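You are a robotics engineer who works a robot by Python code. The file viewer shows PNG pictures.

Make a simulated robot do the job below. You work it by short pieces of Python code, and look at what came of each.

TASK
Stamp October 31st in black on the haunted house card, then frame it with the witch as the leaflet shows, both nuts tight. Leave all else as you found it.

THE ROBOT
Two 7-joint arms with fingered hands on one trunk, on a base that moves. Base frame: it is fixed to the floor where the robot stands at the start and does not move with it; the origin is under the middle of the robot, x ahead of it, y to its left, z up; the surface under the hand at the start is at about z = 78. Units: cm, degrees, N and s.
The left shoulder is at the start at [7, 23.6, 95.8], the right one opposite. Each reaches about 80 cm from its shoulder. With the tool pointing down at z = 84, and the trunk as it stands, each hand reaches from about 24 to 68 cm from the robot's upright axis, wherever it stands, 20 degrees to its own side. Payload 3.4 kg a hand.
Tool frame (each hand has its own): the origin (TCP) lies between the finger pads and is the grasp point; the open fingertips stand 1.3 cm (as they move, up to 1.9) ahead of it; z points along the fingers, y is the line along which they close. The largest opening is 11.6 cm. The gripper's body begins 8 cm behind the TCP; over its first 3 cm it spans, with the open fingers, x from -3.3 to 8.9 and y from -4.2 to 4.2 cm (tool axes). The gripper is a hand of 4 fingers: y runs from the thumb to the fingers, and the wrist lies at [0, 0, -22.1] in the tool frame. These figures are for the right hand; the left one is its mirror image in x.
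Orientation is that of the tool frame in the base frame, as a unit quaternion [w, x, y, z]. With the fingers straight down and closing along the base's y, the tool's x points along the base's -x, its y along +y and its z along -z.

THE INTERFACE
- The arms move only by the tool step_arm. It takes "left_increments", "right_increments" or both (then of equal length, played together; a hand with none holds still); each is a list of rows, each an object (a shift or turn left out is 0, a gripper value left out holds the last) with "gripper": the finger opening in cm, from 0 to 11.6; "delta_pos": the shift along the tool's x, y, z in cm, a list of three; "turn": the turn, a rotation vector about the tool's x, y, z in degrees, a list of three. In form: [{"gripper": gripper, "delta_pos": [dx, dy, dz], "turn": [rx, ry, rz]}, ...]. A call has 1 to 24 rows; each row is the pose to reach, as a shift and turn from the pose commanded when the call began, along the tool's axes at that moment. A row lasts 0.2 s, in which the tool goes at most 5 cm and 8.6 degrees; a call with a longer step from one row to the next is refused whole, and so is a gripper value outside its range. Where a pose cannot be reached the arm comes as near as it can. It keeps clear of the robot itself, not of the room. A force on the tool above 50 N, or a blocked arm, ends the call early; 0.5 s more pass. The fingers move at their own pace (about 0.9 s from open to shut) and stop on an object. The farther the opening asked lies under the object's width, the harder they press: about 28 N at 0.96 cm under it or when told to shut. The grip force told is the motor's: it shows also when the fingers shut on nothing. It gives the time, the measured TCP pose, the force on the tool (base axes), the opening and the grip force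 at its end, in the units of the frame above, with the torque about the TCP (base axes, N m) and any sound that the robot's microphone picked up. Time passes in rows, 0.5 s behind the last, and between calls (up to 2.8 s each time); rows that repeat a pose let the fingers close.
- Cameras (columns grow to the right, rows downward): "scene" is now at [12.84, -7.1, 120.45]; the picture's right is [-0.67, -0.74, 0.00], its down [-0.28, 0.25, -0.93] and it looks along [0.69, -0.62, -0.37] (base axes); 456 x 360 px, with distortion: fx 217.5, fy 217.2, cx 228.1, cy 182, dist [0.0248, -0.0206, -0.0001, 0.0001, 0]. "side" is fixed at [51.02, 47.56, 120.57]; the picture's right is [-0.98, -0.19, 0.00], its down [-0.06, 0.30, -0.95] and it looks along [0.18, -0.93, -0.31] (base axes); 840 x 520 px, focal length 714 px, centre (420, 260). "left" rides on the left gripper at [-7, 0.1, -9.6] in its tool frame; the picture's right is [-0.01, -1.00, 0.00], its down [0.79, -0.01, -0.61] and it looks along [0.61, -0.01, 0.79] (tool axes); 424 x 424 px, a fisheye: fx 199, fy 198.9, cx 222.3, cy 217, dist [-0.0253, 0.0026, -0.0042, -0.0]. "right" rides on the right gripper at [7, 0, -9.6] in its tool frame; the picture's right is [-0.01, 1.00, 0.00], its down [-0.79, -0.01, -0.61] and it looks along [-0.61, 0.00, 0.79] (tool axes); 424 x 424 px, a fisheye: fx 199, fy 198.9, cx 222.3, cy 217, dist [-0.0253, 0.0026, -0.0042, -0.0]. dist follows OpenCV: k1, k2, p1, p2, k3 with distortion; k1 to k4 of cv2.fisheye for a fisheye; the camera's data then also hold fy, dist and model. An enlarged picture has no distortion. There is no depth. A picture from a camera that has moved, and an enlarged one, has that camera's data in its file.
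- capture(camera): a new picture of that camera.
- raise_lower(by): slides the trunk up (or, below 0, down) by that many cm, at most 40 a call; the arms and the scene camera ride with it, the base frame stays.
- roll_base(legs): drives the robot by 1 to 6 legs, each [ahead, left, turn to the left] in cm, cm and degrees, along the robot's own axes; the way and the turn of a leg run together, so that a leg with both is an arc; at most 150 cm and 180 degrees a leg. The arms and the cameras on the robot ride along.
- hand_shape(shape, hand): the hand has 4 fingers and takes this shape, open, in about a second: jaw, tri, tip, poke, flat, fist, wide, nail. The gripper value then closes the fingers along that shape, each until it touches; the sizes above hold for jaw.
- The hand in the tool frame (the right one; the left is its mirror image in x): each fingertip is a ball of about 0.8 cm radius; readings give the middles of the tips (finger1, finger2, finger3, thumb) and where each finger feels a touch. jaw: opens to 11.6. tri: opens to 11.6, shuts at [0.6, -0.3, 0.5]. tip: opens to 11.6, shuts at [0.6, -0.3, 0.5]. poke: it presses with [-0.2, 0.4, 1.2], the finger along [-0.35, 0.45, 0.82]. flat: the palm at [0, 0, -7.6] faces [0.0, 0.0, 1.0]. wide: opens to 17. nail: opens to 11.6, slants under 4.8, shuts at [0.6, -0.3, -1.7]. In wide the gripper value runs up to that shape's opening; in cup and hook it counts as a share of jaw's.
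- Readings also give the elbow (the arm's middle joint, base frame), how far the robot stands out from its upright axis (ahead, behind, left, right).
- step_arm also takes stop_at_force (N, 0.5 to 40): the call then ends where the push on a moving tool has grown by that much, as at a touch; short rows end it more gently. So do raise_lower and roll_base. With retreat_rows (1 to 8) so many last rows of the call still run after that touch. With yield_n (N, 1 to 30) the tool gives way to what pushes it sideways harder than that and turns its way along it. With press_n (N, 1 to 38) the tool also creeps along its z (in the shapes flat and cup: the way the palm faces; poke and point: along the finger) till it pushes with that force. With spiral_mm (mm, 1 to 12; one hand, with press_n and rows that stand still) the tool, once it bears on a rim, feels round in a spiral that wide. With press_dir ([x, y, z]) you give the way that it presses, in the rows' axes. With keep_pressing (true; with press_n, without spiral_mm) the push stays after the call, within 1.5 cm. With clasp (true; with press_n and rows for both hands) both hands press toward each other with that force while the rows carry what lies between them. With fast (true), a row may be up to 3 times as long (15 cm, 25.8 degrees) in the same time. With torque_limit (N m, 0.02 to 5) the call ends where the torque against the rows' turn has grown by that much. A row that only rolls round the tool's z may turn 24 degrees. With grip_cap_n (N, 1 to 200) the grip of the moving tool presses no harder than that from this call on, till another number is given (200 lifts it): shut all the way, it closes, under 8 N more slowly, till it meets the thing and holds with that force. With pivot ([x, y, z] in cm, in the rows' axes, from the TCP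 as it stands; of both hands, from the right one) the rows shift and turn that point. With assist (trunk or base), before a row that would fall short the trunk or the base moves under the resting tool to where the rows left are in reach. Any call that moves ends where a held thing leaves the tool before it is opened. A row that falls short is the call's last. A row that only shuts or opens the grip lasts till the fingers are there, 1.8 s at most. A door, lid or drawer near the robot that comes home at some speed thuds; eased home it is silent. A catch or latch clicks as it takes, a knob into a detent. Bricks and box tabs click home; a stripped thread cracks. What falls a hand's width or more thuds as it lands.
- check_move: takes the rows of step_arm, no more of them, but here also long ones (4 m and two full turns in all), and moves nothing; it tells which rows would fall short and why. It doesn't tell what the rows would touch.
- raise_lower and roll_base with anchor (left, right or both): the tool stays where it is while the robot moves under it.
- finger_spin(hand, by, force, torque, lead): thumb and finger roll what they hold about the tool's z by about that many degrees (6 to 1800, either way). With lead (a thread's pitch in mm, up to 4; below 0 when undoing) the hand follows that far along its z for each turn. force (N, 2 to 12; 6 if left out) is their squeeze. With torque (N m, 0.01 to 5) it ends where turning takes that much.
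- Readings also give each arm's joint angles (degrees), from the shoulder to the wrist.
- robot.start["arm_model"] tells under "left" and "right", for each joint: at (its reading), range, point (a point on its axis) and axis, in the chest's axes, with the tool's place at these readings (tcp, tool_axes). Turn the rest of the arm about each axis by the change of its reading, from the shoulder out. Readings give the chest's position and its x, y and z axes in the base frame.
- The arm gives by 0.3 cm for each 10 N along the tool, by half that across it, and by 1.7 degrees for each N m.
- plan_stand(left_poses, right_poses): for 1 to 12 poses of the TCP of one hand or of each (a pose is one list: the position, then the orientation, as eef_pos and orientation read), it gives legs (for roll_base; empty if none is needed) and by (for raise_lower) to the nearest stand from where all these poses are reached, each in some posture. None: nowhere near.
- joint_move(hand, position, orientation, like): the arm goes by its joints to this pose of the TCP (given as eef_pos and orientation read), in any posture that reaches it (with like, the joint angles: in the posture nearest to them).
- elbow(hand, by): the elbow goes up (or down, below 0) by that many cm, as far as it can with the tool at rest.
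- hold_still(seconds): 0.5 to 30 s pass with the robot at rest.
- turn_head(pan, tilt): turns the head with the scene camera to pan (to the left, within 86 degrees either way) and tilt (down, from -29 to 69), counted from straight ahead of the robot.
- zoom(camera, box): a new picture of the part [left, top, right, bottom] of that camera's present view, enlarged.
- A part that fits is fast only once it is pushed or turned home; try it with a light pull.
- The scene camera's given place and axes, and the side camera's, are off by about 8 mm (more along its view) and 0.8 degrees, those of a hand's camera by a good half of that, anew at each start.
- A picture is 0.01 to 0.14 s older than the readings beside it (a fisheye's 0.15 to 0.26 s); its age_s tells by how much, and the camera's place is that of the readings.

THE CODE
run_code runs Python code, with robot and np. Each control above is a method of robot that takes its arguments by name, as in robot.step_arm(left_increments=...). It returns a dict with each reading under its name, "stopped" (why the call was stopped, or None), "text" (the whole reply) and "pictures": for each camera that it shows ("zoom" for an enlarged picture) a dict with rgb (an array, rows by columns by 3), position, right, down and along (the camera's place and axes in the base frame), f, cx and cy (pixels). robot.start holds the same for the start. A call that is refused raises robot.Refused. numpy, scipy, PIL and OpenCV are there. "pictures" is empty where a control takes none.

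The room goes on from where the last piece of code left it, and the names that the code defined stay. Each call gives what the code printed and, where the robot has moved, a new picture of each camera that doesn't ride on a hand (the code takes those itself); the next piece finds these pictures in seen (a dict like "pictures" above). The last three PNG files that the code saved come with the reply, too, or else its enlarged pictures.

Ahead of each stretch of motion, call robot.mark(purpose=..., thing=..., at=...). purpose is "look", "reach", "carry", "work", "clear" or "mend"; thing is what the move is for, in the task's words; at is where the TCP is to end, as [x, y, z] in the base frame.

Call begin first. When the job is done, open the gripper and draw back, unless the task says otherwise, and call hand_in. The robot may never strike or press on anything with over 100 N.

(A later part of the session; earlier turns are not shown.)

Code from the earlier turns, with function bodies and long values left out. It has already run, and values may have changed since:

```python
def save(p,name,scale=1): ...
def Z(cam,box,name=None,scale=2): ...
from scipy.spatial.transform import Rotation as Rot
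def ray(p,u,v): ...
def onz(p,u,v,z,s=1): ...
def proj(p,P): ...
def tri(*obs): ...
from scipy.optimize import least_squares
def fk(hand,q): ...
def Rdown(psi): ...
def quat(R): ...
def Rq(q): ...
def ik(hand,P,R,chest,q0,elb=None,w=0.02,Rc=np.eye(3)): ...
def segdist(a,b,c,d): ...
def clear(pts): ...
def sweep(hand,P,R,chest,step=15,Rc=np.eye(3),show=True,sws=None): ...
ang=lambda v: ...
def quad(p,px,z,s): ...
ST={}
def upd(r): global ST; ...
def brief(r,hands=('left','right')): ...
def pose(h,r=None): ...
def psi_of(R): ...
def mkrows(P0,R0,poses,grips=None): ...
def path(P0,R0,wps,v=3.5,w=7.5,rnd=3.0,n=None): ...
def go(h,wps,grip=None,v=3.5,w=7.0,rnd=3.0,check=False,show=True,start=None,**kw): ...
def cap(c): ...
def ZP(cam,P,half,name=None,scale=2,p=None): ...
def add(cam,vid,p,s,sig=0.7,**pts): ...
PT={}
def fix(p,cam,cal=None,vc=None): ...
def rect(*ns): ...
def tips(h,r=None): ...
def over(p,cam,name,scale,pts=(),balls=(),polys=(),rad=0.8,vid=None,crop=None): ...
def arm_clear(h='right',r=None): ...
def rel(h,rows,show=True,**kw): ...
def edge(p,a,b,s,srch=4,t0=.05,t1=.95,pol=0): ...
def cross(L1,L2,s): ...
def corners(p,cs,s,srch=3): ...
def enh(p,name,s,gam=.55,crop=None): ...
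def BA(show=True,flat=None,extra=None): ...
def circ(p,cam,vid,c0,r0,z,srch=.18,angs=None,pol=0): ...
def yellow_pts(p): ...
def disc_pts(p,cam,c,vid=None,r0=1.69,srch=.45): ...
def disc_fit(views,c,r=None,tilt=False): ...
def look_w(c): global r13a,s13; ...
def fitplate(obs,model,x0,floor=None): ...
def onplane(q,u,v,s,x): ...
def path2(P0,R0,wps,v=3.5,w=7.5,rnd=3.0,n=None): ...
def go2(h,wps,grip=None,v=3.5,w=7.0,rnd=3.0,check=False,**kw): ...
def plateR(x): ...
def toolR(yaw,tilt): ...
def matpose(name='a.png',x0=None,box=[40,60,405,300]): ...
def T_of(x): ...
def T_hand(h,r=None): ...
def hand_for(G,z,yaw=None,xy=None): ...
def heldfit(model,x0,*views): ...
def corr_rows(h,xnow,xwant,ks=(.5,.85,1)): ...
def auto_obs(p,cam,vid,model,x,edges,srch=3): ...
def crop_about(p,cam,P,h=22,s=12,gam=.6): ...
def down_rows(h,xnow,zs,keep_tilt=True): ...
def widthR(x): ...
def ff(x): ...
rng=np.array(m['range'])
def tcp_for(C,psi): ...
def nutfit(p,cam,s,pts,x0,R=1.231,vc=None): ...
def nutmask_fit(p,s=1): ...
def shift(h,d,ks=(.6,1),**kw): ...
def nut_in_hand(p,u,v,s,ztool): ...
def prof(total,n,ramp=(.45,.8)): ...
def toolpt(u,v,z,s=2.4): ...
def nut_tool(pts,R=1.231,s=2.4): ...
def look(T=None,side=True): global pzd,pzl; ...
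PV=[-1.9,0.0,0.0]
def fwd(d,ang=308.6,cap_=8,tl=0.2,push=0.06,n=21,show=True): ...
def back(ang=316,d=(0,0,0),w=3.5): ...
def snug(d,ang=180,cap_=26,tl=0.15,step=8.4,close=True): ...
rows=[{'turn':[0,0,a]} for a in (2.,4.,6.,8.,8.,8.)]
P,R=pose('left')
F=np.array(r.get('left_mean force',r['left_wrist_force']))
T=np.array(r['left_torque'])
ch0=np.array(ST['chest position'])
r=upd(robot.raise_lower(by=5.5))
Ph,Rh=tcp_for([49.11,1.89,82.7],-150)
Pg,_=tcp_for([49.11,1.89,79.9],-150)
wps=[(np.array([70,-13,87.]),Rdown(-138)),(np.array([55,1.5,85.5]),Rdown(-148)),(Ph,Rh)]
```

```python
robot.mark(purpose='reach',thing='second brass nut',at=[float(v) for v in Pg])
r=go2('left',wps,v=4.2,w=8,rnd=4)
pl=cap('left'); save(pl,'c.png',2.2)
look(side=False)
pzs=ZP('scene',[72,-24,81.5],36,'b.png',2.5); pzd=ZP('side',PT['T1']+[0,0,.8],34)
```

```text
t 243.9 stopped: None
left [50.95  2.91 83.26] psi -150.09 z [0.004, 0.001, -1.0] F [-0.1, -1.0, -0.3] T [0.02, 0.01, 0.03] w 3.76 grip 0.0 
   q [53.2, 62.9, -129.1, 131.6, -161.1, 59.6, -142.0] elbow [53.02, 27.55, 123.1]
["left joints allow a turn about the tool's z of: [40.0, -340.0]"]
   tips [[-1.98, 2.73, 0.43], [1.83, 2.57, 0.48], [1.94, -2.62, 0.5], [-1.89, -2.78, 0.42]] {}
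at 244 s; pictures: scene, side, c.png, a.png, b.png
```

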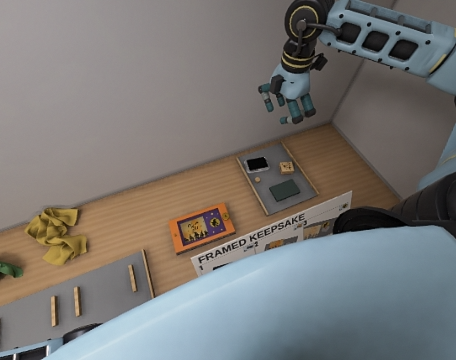

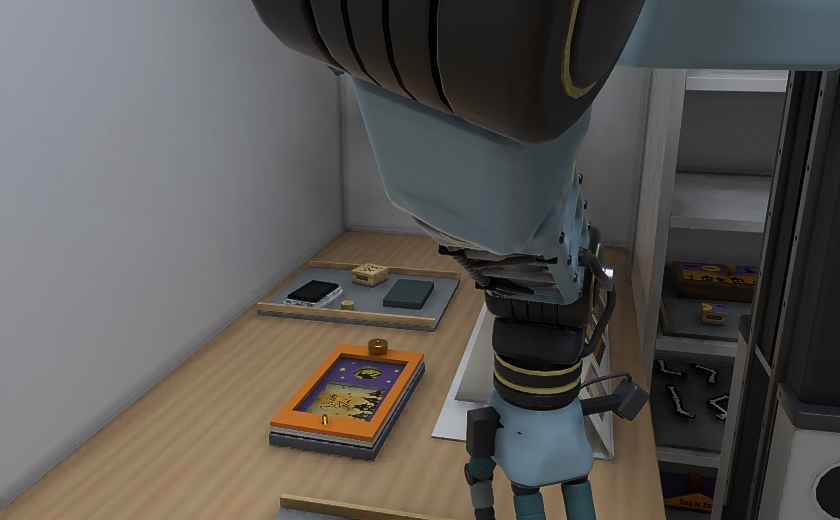

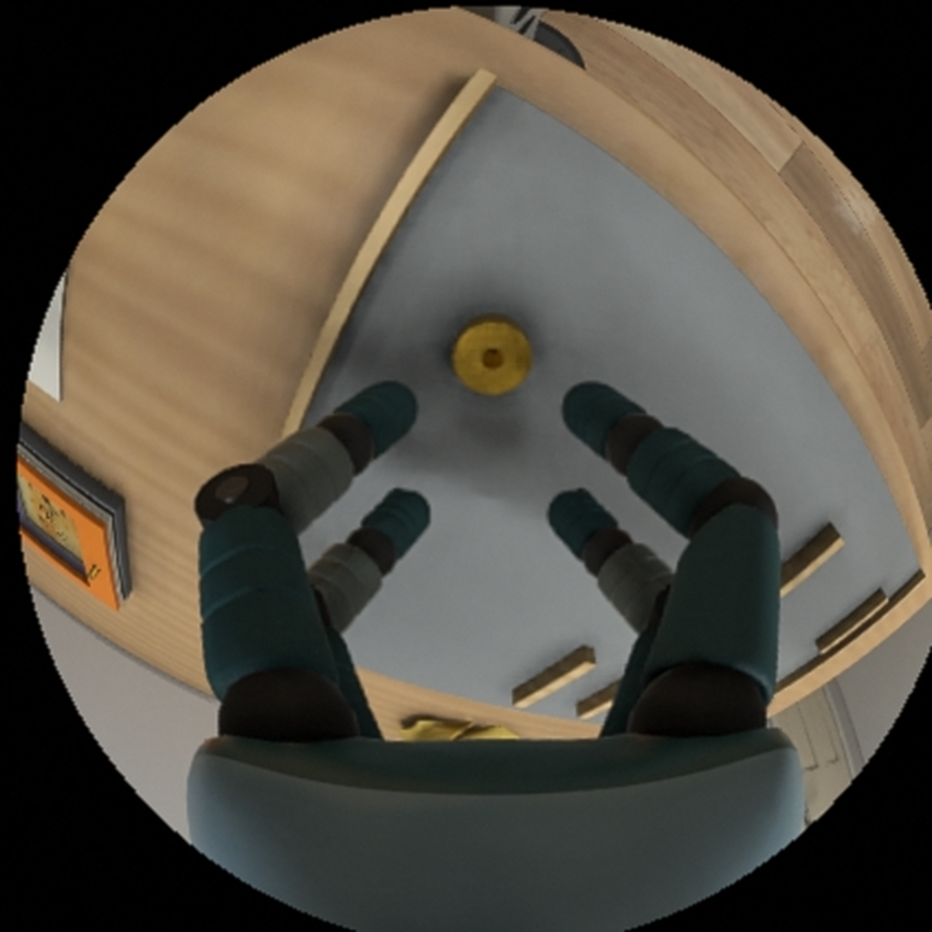

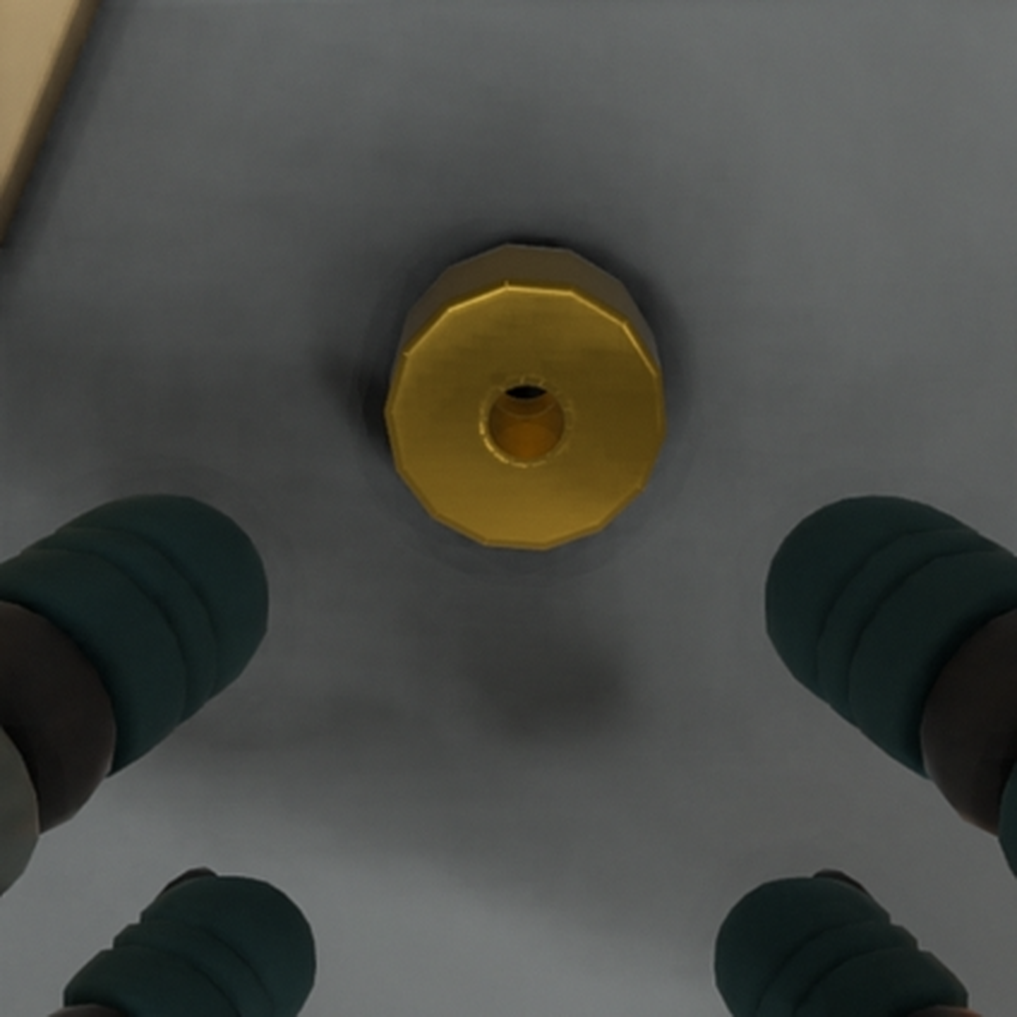

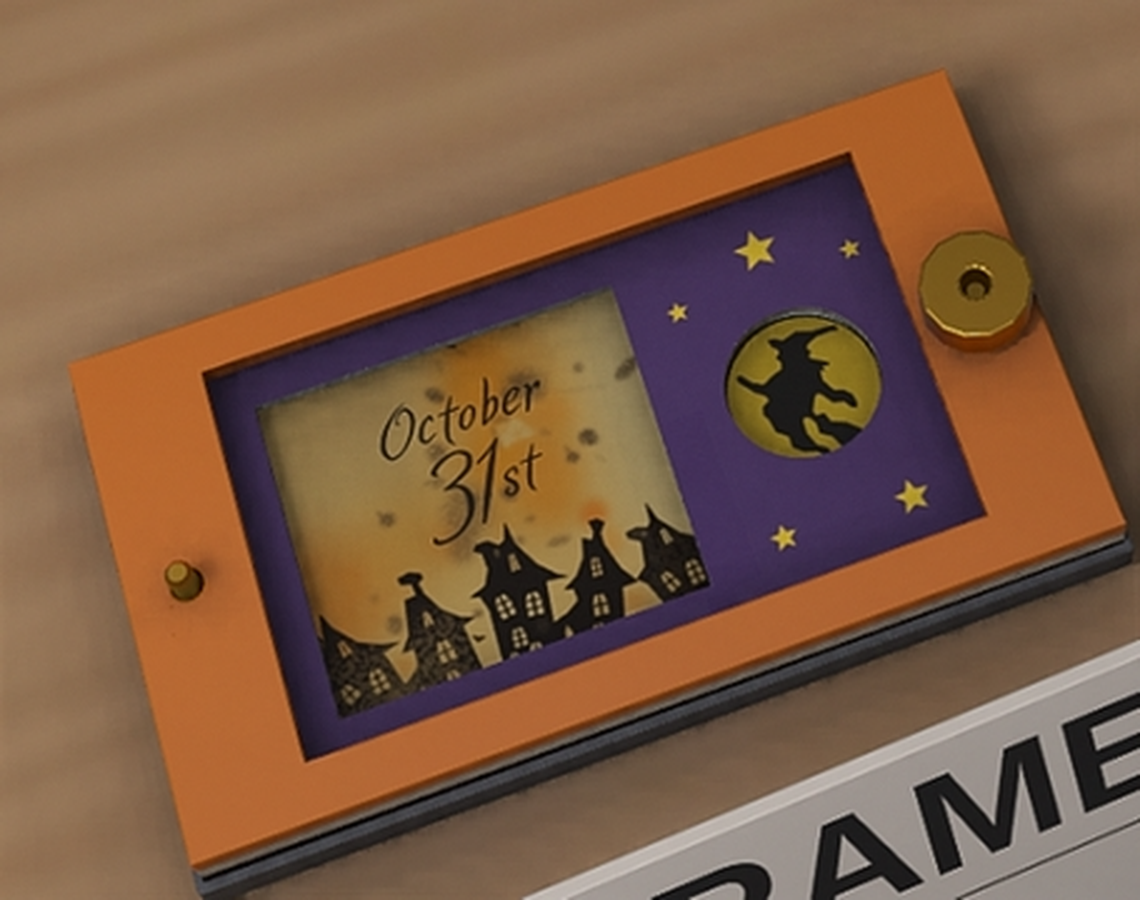

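```python
pts=[(507,282),(572,289),(627,320),(660,371),(666,432),(645,489),(602,532),(543,551),(482,546),(430,516),(396,469),(385,412),(402,350),(447,305)]
nt=nut_tool(pts); print(nt)
ang=[np.degrees(np.arctan2(*(toolpt(u,v,nt[2])-nt)[1::-1])) for u,v in pts]
a0=np.degrees(np.angle(np.mean(np.exp(1j*np.radians(np.array(ang)-180)*14))))/14; print(a0)
d=nt-np.array([-1.94,-.11,0.03]); print(d)
rows=[{'delta_pos':[float(d[0]*min(1,k*1.6)),float(d[1]*min(1,k*1.6)),float(d[2]*k)],'turn':[0,0,float(a0*min(1,k*1.6))]} for k in (.2,.5,.8,.95,1)]
r=rel('left',rows,pivot=PV)
look(side=False)
qc=fix(pzs,'scene'); print('T1 scene',onz(qc,178,573,81.72,2.5),'T2',onz(qc,975,284,82.26,2.5))
save(pzd,'b.png',1.5); print((proj(fix(pzd,'side'),PT['T1'])+.5)*1.5-.5)
```

```text
[-6.2   0.04 -9.7 ]
4.193865394546104
[-4.26  0.15 -9.73]
t 245.2 stopped: None
left [47.76  0.93 88.4 ] psi -153.76 z [0.004, -0.001, -1.0] F [0.1, 0.5, -0.1] T [-0.01, 0.02, -0.02] w 3.76 grip 0.2 
   q [64.3, 59.0, -142.1, 143.8, -164.0, 68.0, -134.3] elbow [55.67, 26.84, 124.19]
['left hand out of reach, approached as far as the arm can: row 3 (row 3: joint 4, 5 at its end (1 is at the shoulder); short by 2.7 cm and 1.0 degrees)', "left joints allow a turn about the tool's z of: [40.0, -310.0]"]
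   tips [[-1.98, 2.73, 0.43], [1.83, 2.57, 0.48], [1.94, -2.62, 0.5], [-1.89, -2.78, 0.42]] {}
T1 scene [ 72.6  -15.3   81.72] T2 [ 71.11 -33.03  82.26]
[[552.22 403.23]]
at 245 s; pictures: scene, side, a.png, b.png
```

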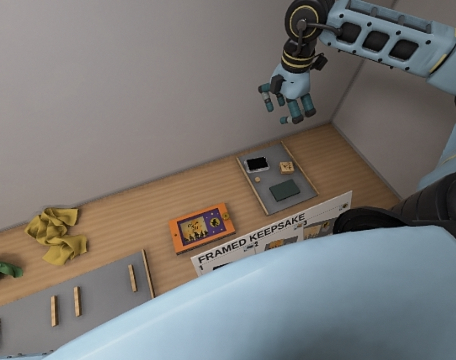

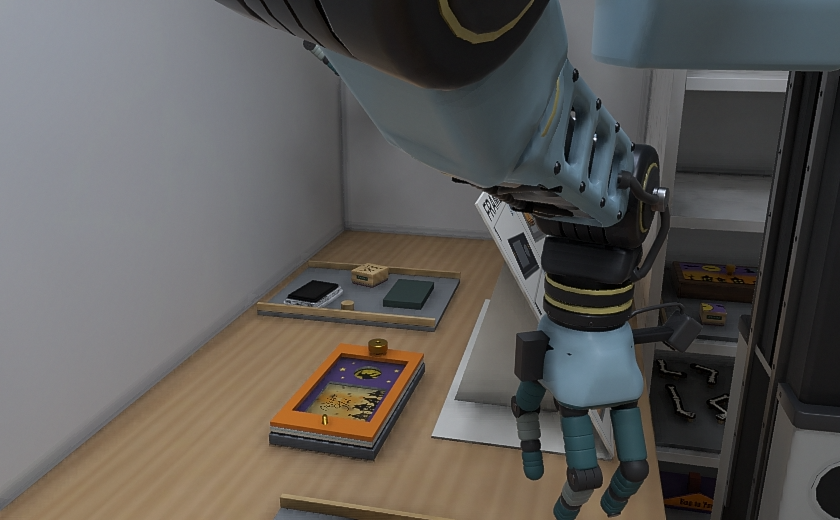

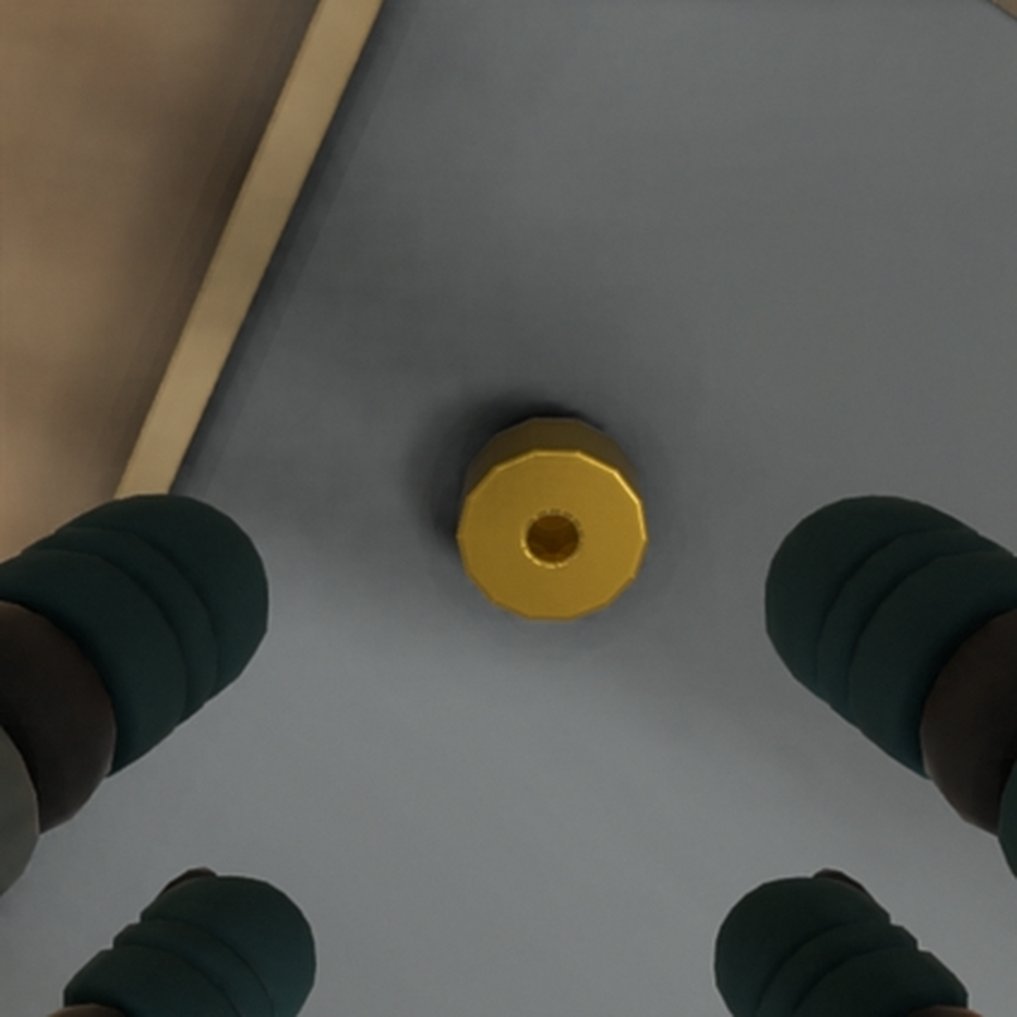

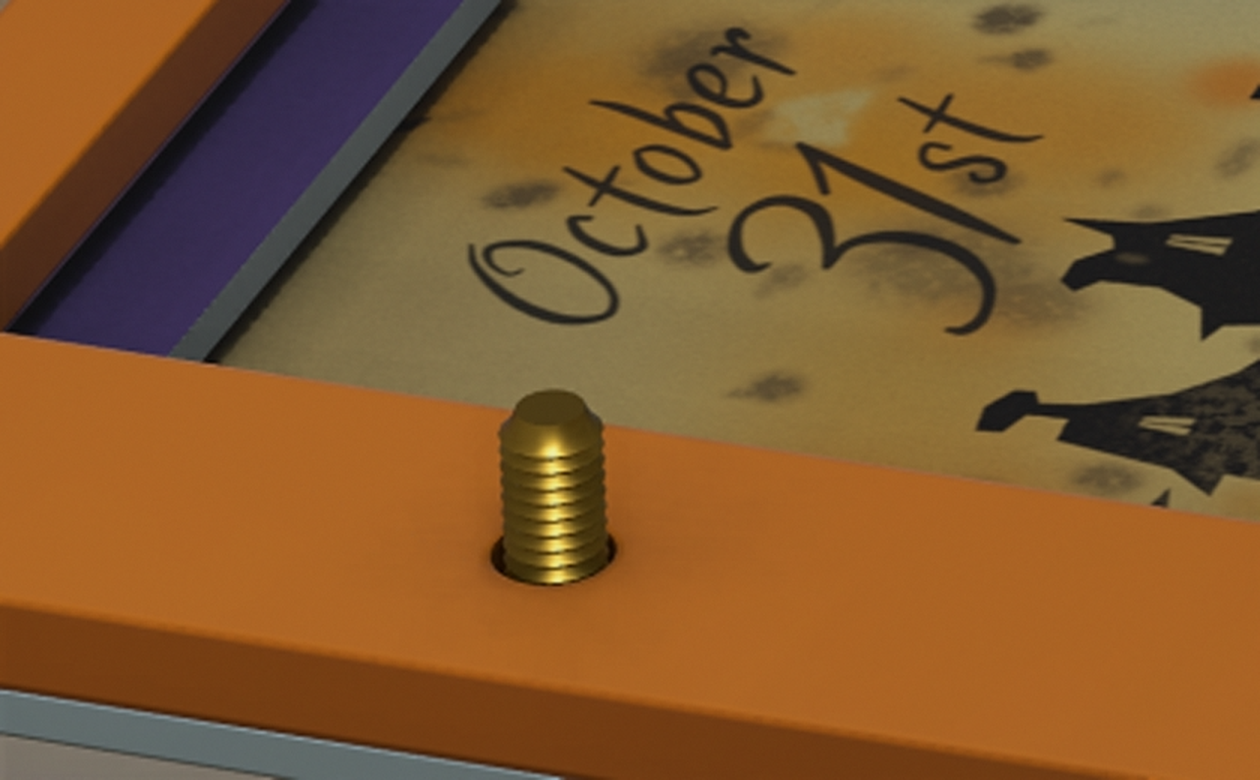

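```python
def nut_tool(pts,z0=0.0,R=1.231,s=2.4):
    c0=np.mean([toolpt(u,v,z0,s) for u,v in pts],0)
    f=lambda x: np.array([np.linalg.norm((toolpt(u,v,x[2],s)-x)[:2])-R for u,v in pts])
    s_=least_squares(f,c0); assert np.abs(s_.fun).max()<.06 and abs(s_.x[2]-z0)<1,(s_.x,s_.fun); return s_.x
nt=nut_tool(pts,2.8); print(nt)
ang=[np.degrees(np.arctan2(*(toolpt(u,v,nt[2])-nt)[1::-1])) for u,v in pts]
a0=np.degrees(np.angle(np.mean(np.exp(1j*np.radians(np.array(ang)-180)*14))))/14; print(a0)
Cw=np.array([50.95,2.91,83.26])+Rdown(-150.09)@(nt+[.04,.11,0]); print('nut top from hover',Cw)
P,R=pose('left'); n2=toolpt(552,538,(P[2]-Cw[2])); print('from here',P+R@(n2+[.04,.11,0]))
psiN=-150.09-a0; print(psiN)
print(robot.check_move(left_increments=[{'delta_pos':[0,0,2]}])['text']); print(tips('left').round(1))
```

```text
[-2.39 -0.18  2.74]
-8.190364963228516
nut top from hover [48.88  1.8  80.52]
from here [48.72  1.91 80.52]
-141.89963503677149
every row is in reach
left fingertips at the last pose, as now bent (base frame): [[47.4, -2.3, 85.8], [50.8, -0.5, 85.7], [48.5, 4.2, 85.7], [45.0, 2.6, 85.7]]
[[47.2 -2.4 88. ]
 [50.5 -0.6 87.9]
 [48.3  4.1 87.9]
 [44.8  2.6 88. ]]
at 245 s; pictures: scene, side
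```

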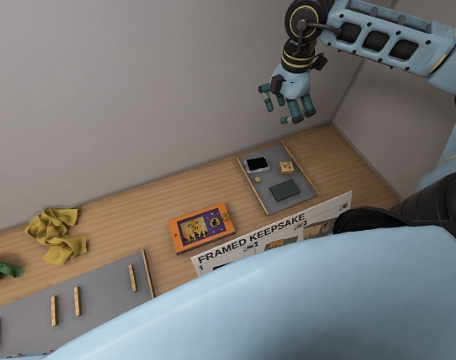

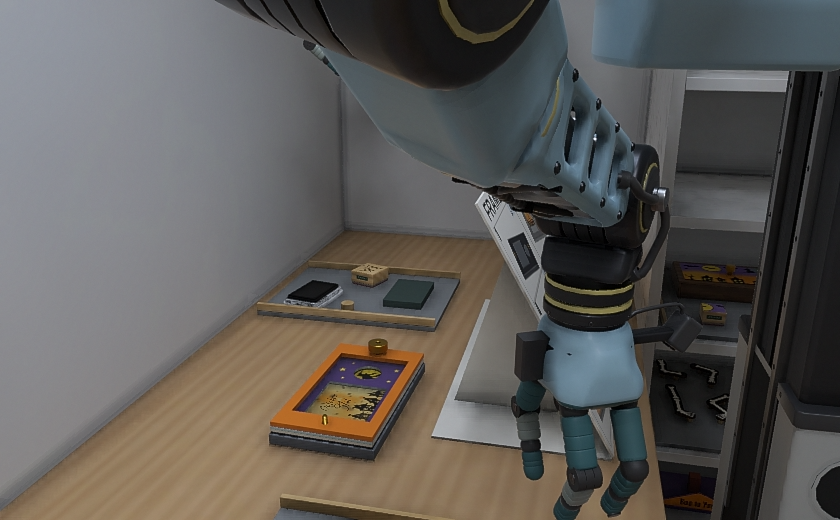

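```python
robot.mark(purpose='mend',thing='second brass nut',at=[50.3,3.0,80.5])
Pg,Rg=tcp_for([48.85,1.85,80.03],-141.9); Pg=Pg-[.15,.1,-.15]
P0,R0=pose('left')
wps=[(Pg+[0,0,3.2],Rg),(Pg,Rg)]
rows=mkrows(P0,R0,path2(P0,R0,wps,2.0,6,1.2))
t=robot.check_move(left_increments=rows)['text']; print(len(rows),t)
if t.startswith('every row'):
    r=rel('left',rows); look(side=False)
```

```text
7 every row is in reach
left fingertips at the last pose, as now bent (base frame): [[50.6, -0.3, 80.0], [53.5, 2.1, 79.9], [50.3, 6.2, 79.9], [47.2, 3.9, 80.0]]
t 246.9 stopped: None
left [50.45  2.91 80.5 ] psi -141.93 z [0.002, 0.001, -1.0] F [0.3, 0.3, -0.1] T [0.01, -0.01, 0.0] w 3.76 grip 0.1 
   q [46.7, 60.5, -125.2, 125.9, -162.9, 57.6, -133.7] elbow [53.02, 27.0, 121.32]
["left joints allow a turn about the tool's z of: [50.0, -330.0]"]
   tips [[-1.98, 2.73, 0.43], [1.83, 2.57, 0.48], [1.94, -2.62, 0.5], [-1.89, -2.78, 0.42]] {}
at 247 s; pictures: scene, side, a.png
```

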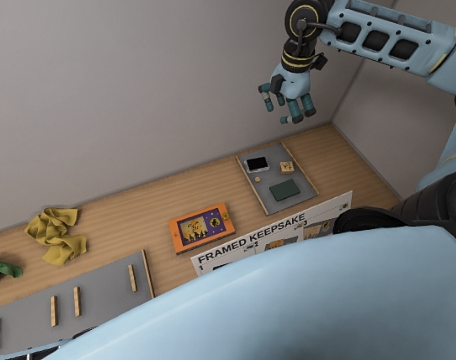

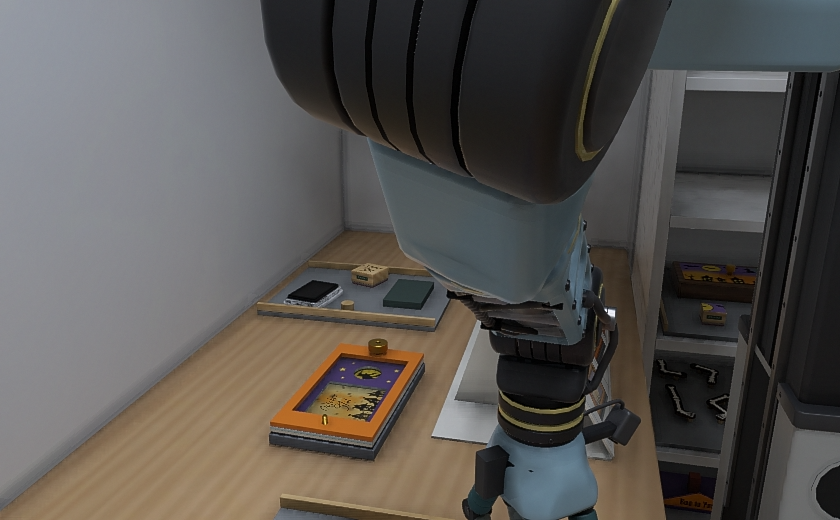

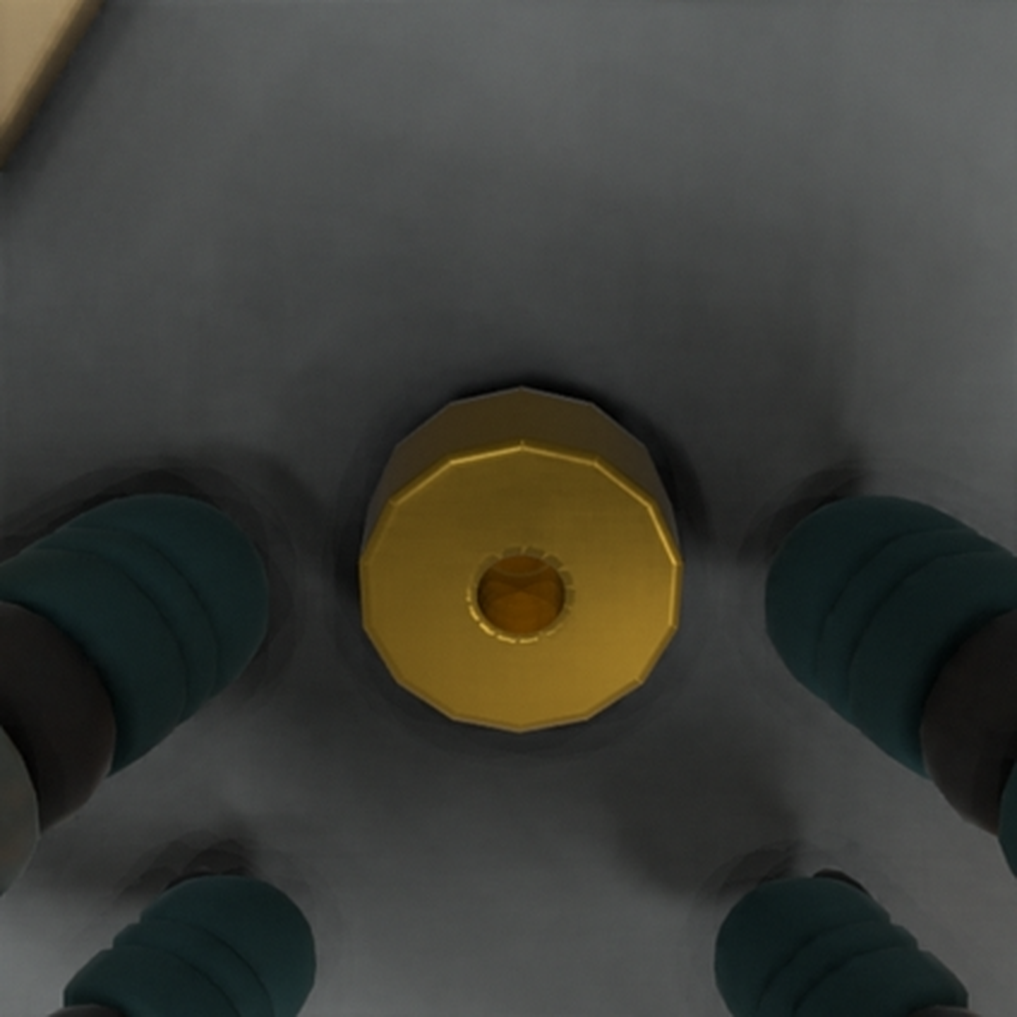

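```python
pts=[(522,440),(600,457),(656,503),(685,566),(678,630),(643,685),(588,721),(520,733),(452,720),(397,684),(364,629),(358,565),(389,502),(445,457)]
nt=nut_tool(pts,0.1); d=nt-np.array([-1.96,-.11,0.04]); print(nt,d)
assert np.abs(d).max()<.4
d=[float(x) for x in d]
robot.mark(purpose='reach',thing='second brass nut',at=[50.3,2.8,80.4])
r=rel('left',[{'delta_pos':d},{'delta_pos':d},{'delta_pos':d,'gripper':1.2},{'delta_pos':d}],grip_cap_n=9)
look(side=False)
```

```text
[-2.07 -0.13  0.21] [-0.11 -0.02  0.17]
t 248.5 stopped: None
left [50.2   2.97 80.45] psi -141.93 z [0.002, 0.001, -1.0] F [-0.6, -0.6, 0.5] T [0.03, 0.01, 0.01] w 2.11 grip 9.4 
   q [46.3, 60.3, -125.2, 125.6, -163.3, 57.5, -133.3] elbow [52.77, 26.68, 120.97]
["left joints allow a turn about the tool's z of: [50.0, -330.0]"]
   tips [[-1.91, 1.86, 0.43], [1.9, 0.65, -0.03], [1.87, -0.71, -0.02], [-1.88, -1.6, 0.34]] {'left_touch': [[-1.89, 1.18, 0.41], None, None, [-1.67, -1.27, 0.38]]}
at 249 s; pictures: scene, side, a.png
```

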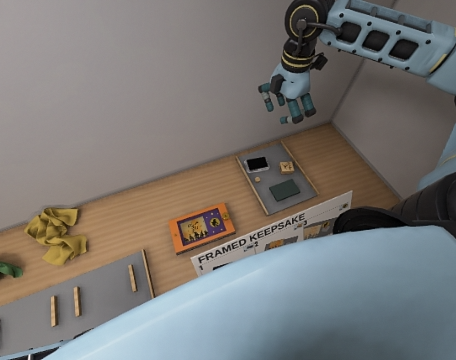

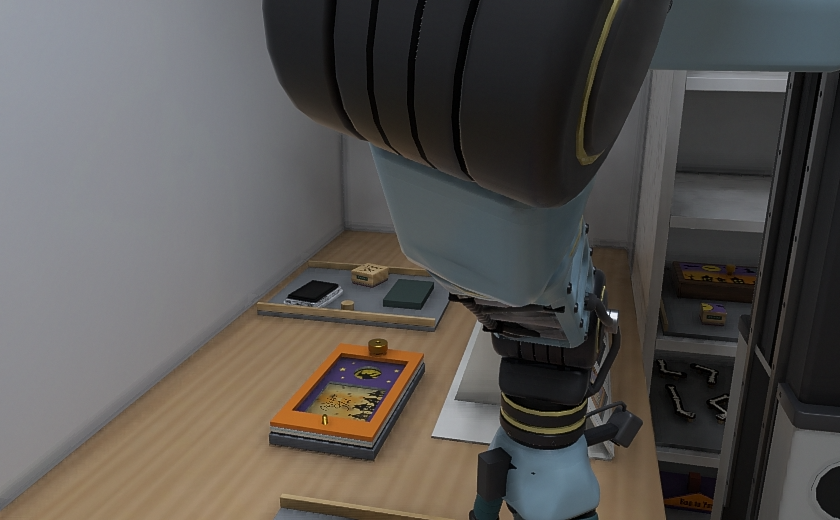

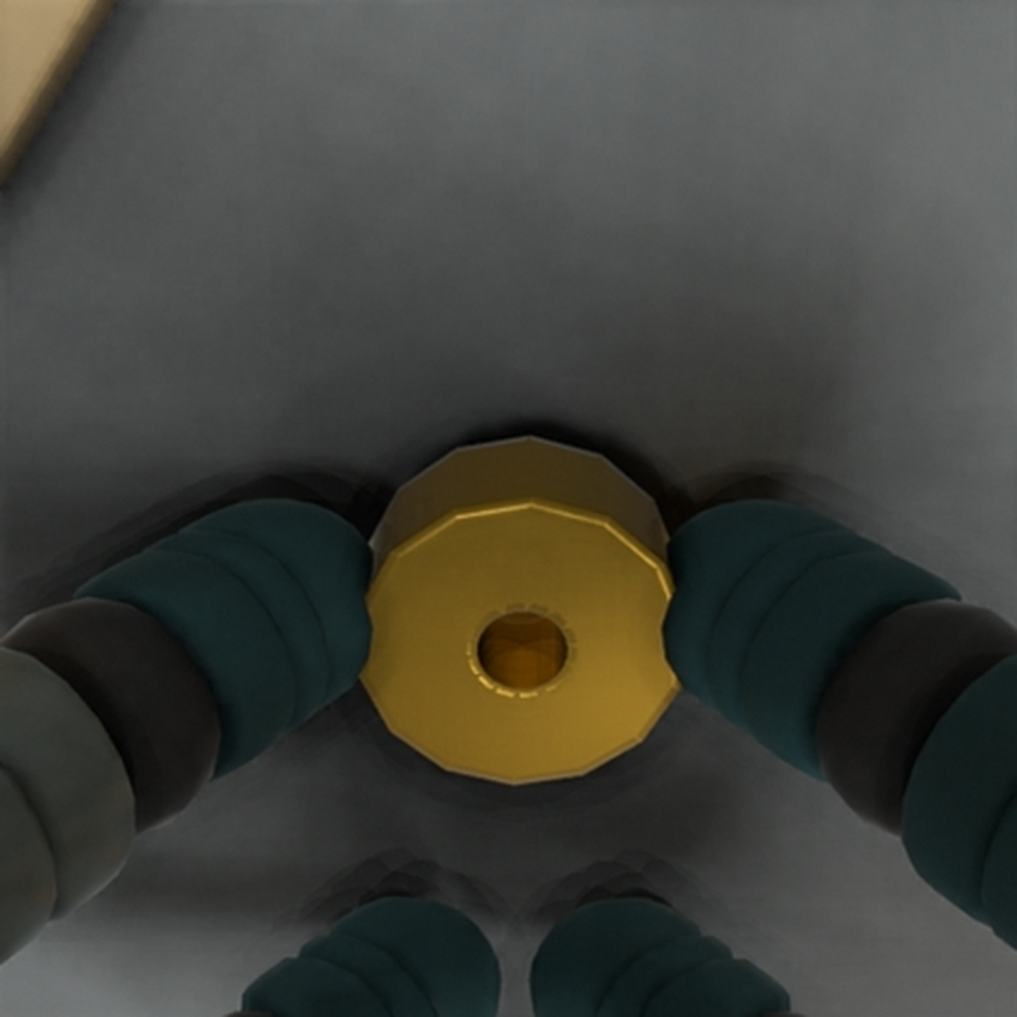

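```python
T1=np.array([72.6,-15.3,81.72]); NH=np.array([-1.72,0,0])
P0,R0=pose('left'); psi0=psi_of(R0) if True else 0; print(psi0)
C0=P0+R0@NH; C1=np.array([T1[0]-.17,T1[1]+.18,83.95])
cs=path2(C0,np.eye(3),[(C0+[0.3,0,3.6],np.eye(3)),(np.array([58,0.5,86.]),np.eye(3)),(C1+[-1,1,2.4],np.eye(3)),(C1,np.eye(3))],2,8,2.5,n=23)
th=np.r_[0,0,prof(168-psi0,19,(.3,.6,.85)),168-psi0,168-psi0]
rows=[]
for (C,_),a in zip(cs,th):
    R=R0@Rot.from_euler('z',-a,degrees=True).as_matrix(); P=C-R@NH
    rows.append({'delta_pos':[float(x) for x in R0.T@(P-P0)],'turn':[0,0,float(-a)]})
print(np.array([c[0] for c in cs]).round(1)[[0,1,2,3,5,8,12,16,19,20,21,22]], np.diff(th).max())
print(robot.check_move(left_increments=rows)['text'])
```

```text
-141.9338757390889
[[ 48.9   1.9  81.3]
 [ 49.1   1.9  82.9]
 [ 50.1   1.8  84.1]
 [ 51.6   1.5  84.6]
 [ 54.7   1.   85.3]
 [ 59.   -0.7  86. ]
 [ 63.3  -5.3  86.1]
 [ 67.6 -10.   86.3]
 [ 70.8 -13.5  86.2]
 [ 71.8 -14.5  85.4]
 [ 72.2 -14.9  84.4]
 [ 72.4 -15.1  84. ]] 18.783871256914523
every row is in reach
left fingertips at the last pose, as now bent (base frame): [[72.0, -16.8, 83.3], [76.0, -16.5, 83.7], [76.2, -15.2, 83.7], [72.7, -13.4, 83.3]]
at 249 s; pictures: scene, side
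```

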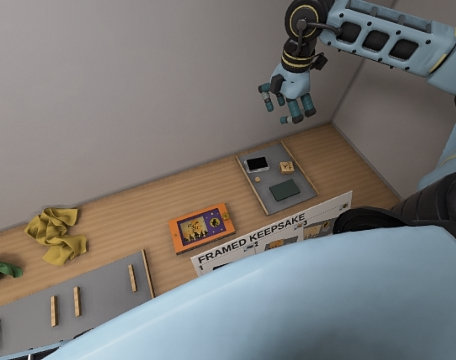

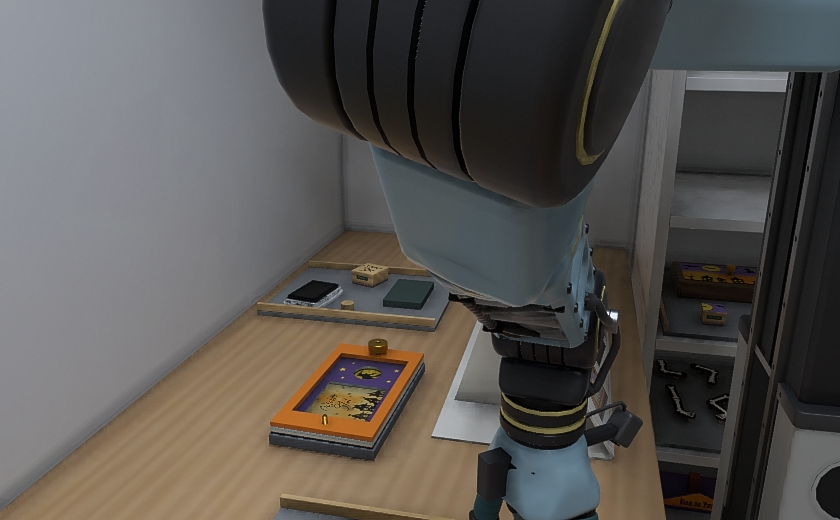

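```python
robot.mark(purpose='carry',thing='second brass nut',at=[74.2,-15.6,82.9])
r=rel('left',rows,fast=True)
pzl=Z('left',[162,120,282,240],'a.png',2.4)
pzd=ZP('side',PT['T1']+[0,0,.8],34,'b.png',1.5); pzs=ZP('scene',T1+[0,0,.8],18,'c.png',2)
```

```text
t 254.4 stopped: None
left [ 74.25 -15.5   83.65] psi 167.94 z [0.002, 0.004, -1.0] F [-0.1, -0.5, -0.6] T [0.01, 0.01, -0.01] w 1.98 grip 3.6 
   q [28.0, 15.6, -62.5, 86.2, -148.5, 87.0, 135.3] elbow [56.46, 9.12, 109.48]
["left joints allow a turn about the tool's z of: [330.0, -50.0]"]
   tips [[-1.94, 1.95, 0.41], [1.94, 1.03, 0.21], [1.83, -1.13, 0.32], [-1.87, -1.72, 0.39]] {'left_touch': [[-1.93, 1.24, 0.39], None, None, [-1.68, -1.19, 0.38]]}
at 254 s; pictures: scene, side, a.png, b.png, c.png
```

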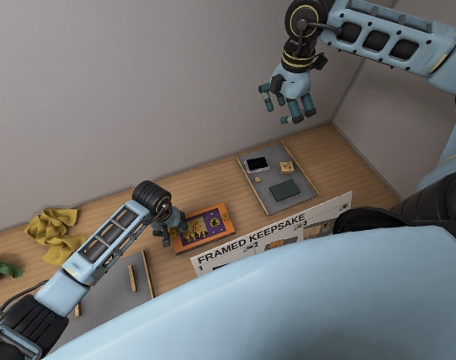

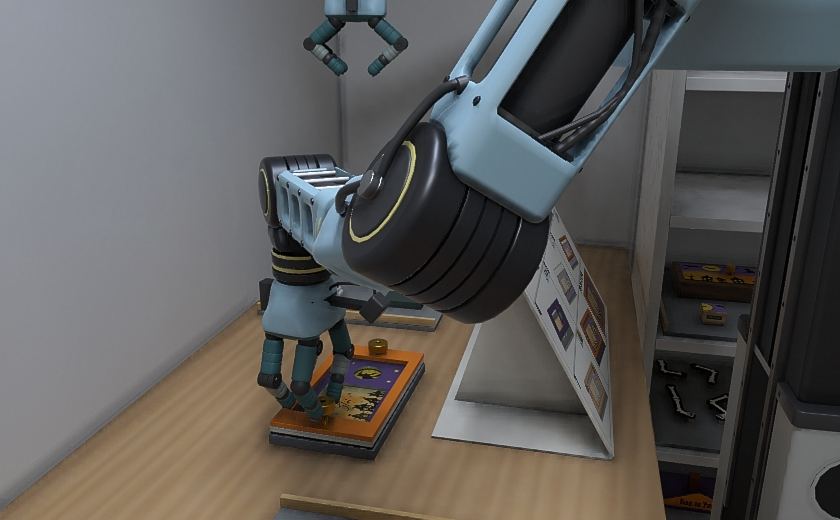

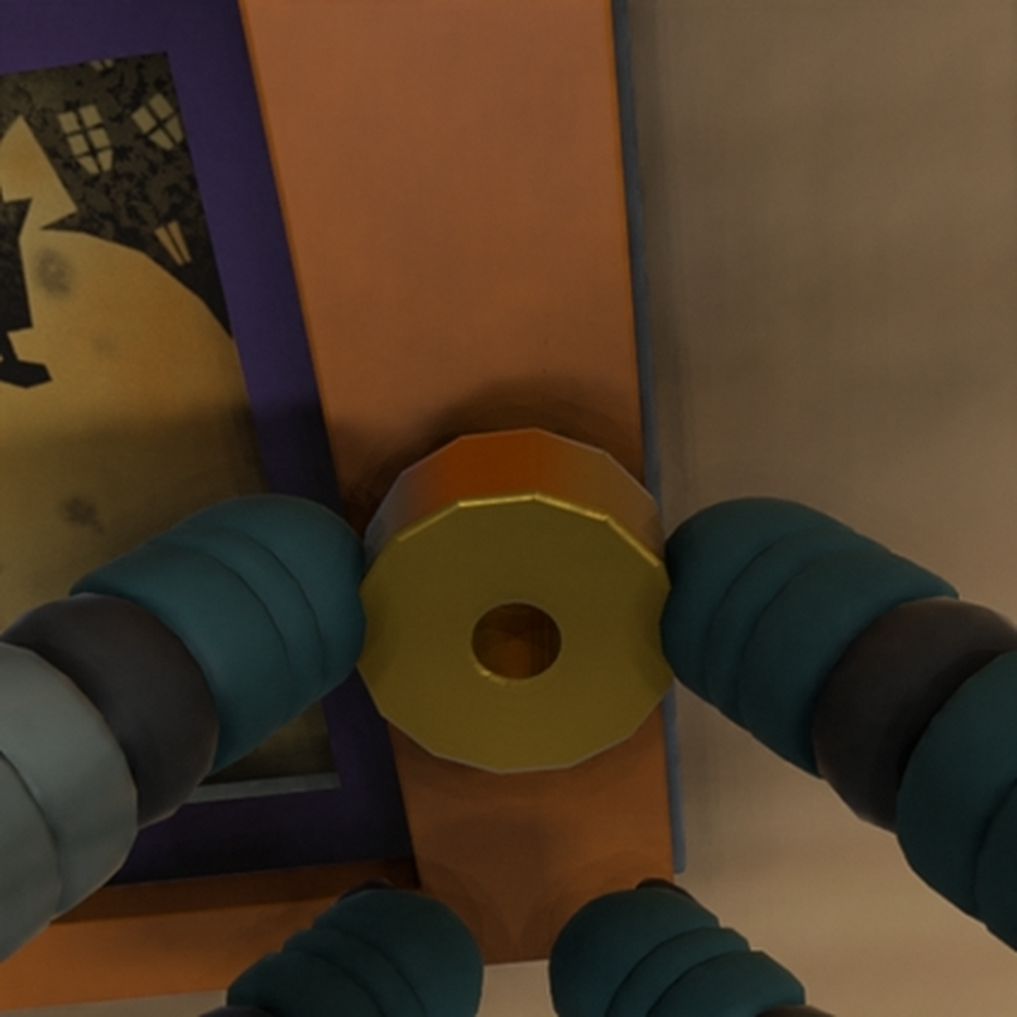

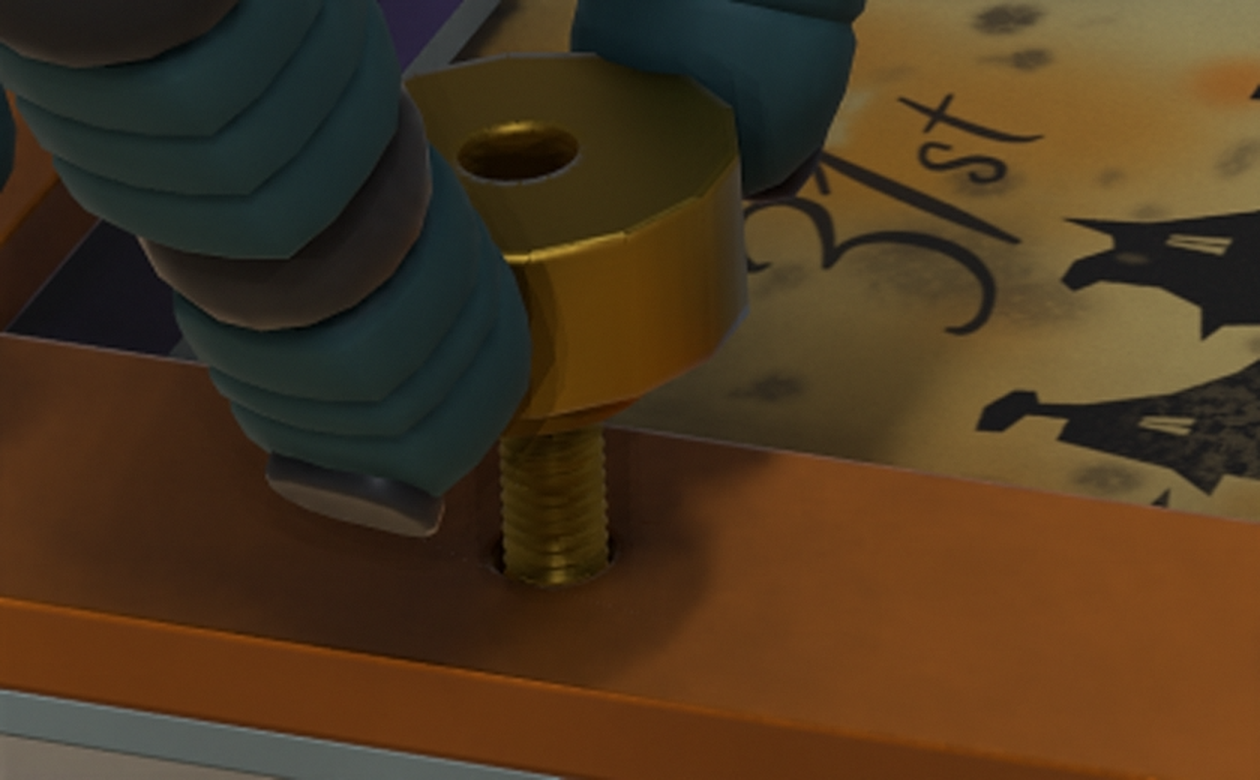

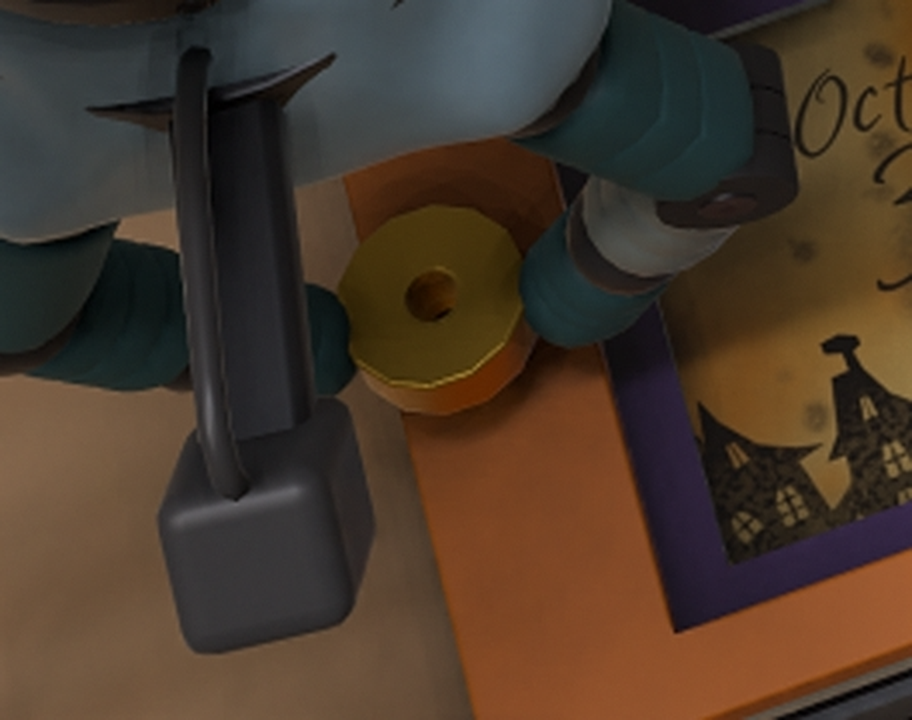

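```python
qs,qc,ql=fix(pzd,'side'),fix(pzs,'scene'),fix(pzl,'left')
Nt,e=tri((qs,519,152,1.5),(qc,431,294,2)); print(Nt,e)
print('stud',onz(qs,549,409,81.72,1.5),T1)
print('frame corner IA in scene',onz(qc,675,632,80.76,2), 'earlier', onz(fix(ZP('scene',[72,-24,81.5],36),'scene'),306,761,80.76,2.5))
pts=[(535,493),(608,516),(656,565),(675,628),(663,690),(625,740),(568,767),(502,773),(438,757),(387,719),(358,662),(361,597),(395,540),(458,501)]
nt=nut_tool(pts,0.05); print(nt)
```

```text
[ 72.68 -15.12  83.44] [0.03, 0.03]
stud [ 72.59 -15.25  81.72] [ 72.6  -15.3   81.72]
frame corner IA in scene [ 68.04 -16.33  80.76] earlier [ 68.07 -16.43  80.76]
[-1.69 -0.09  0.18]
at 254 s; pictures: 523_zoom.png
```

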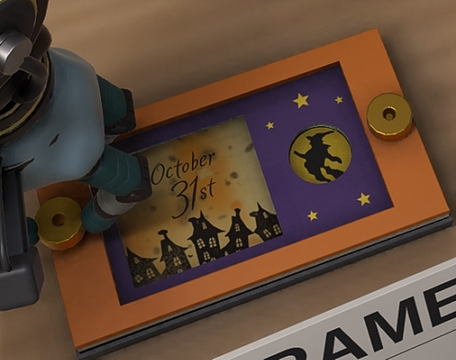

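```python
P,R=pose('left')
rows=[{'delta_pos':[float(x) for x in R.T@np.array([-.03,-.17,-dz])]} for dz in (0,.02,.14,.26,.38,.5,.62,.74,.86,.94)]
r=rel('left',rows,stop_at_force=2.5)
pzl=Z('left',[162,120,282,240],'a.png',2.4)
pzd=ZP('side',PT['T1']+[0,0,.8],34,'b.png',1.5); pzs=ZP('scene',T1+[0,0,.8],18,'c.png',2)
```

```text
t 257.1 stopped: stopped in row 10 (left hand): the force on the tool changed by as much as was asked; the commanded pose now lies on the row's line, as far along as the tool got
left [ 74.26 -15.64  82.84] psi 167.94 z [0.002, 0.004, -1.0] F [-0.9, 1.5, -1.3] T [-0.04, -0.03, 0.01] w 1.74 grip 4.0 
   q [27.9, 14.8, -62.9, 84.2, -149.0, 85.7, 135.1] elbow [56.41, 8.79, 109.67]
["left joints allow a turn about the tool's z of: [330.0, -50.0]", "stopped in row 10 (left hand): the force on the tool changed by as much as was asked; the commanded pose now lies on the row's line, as far along as the tool got"]
   tips [[-1.9, 1.74, 0.47], [1.89, 0.89, 0.13], [1.9, -0.97, 0.31], [-1.87, -1.64, 0.4]] {'left_touch': [[-1.84, 1.22, 0.39], None, None, [-1.81, -1.06, 0.39]]}
at 257 s; pictures: scene, side, a.png, b.png, c.png
```

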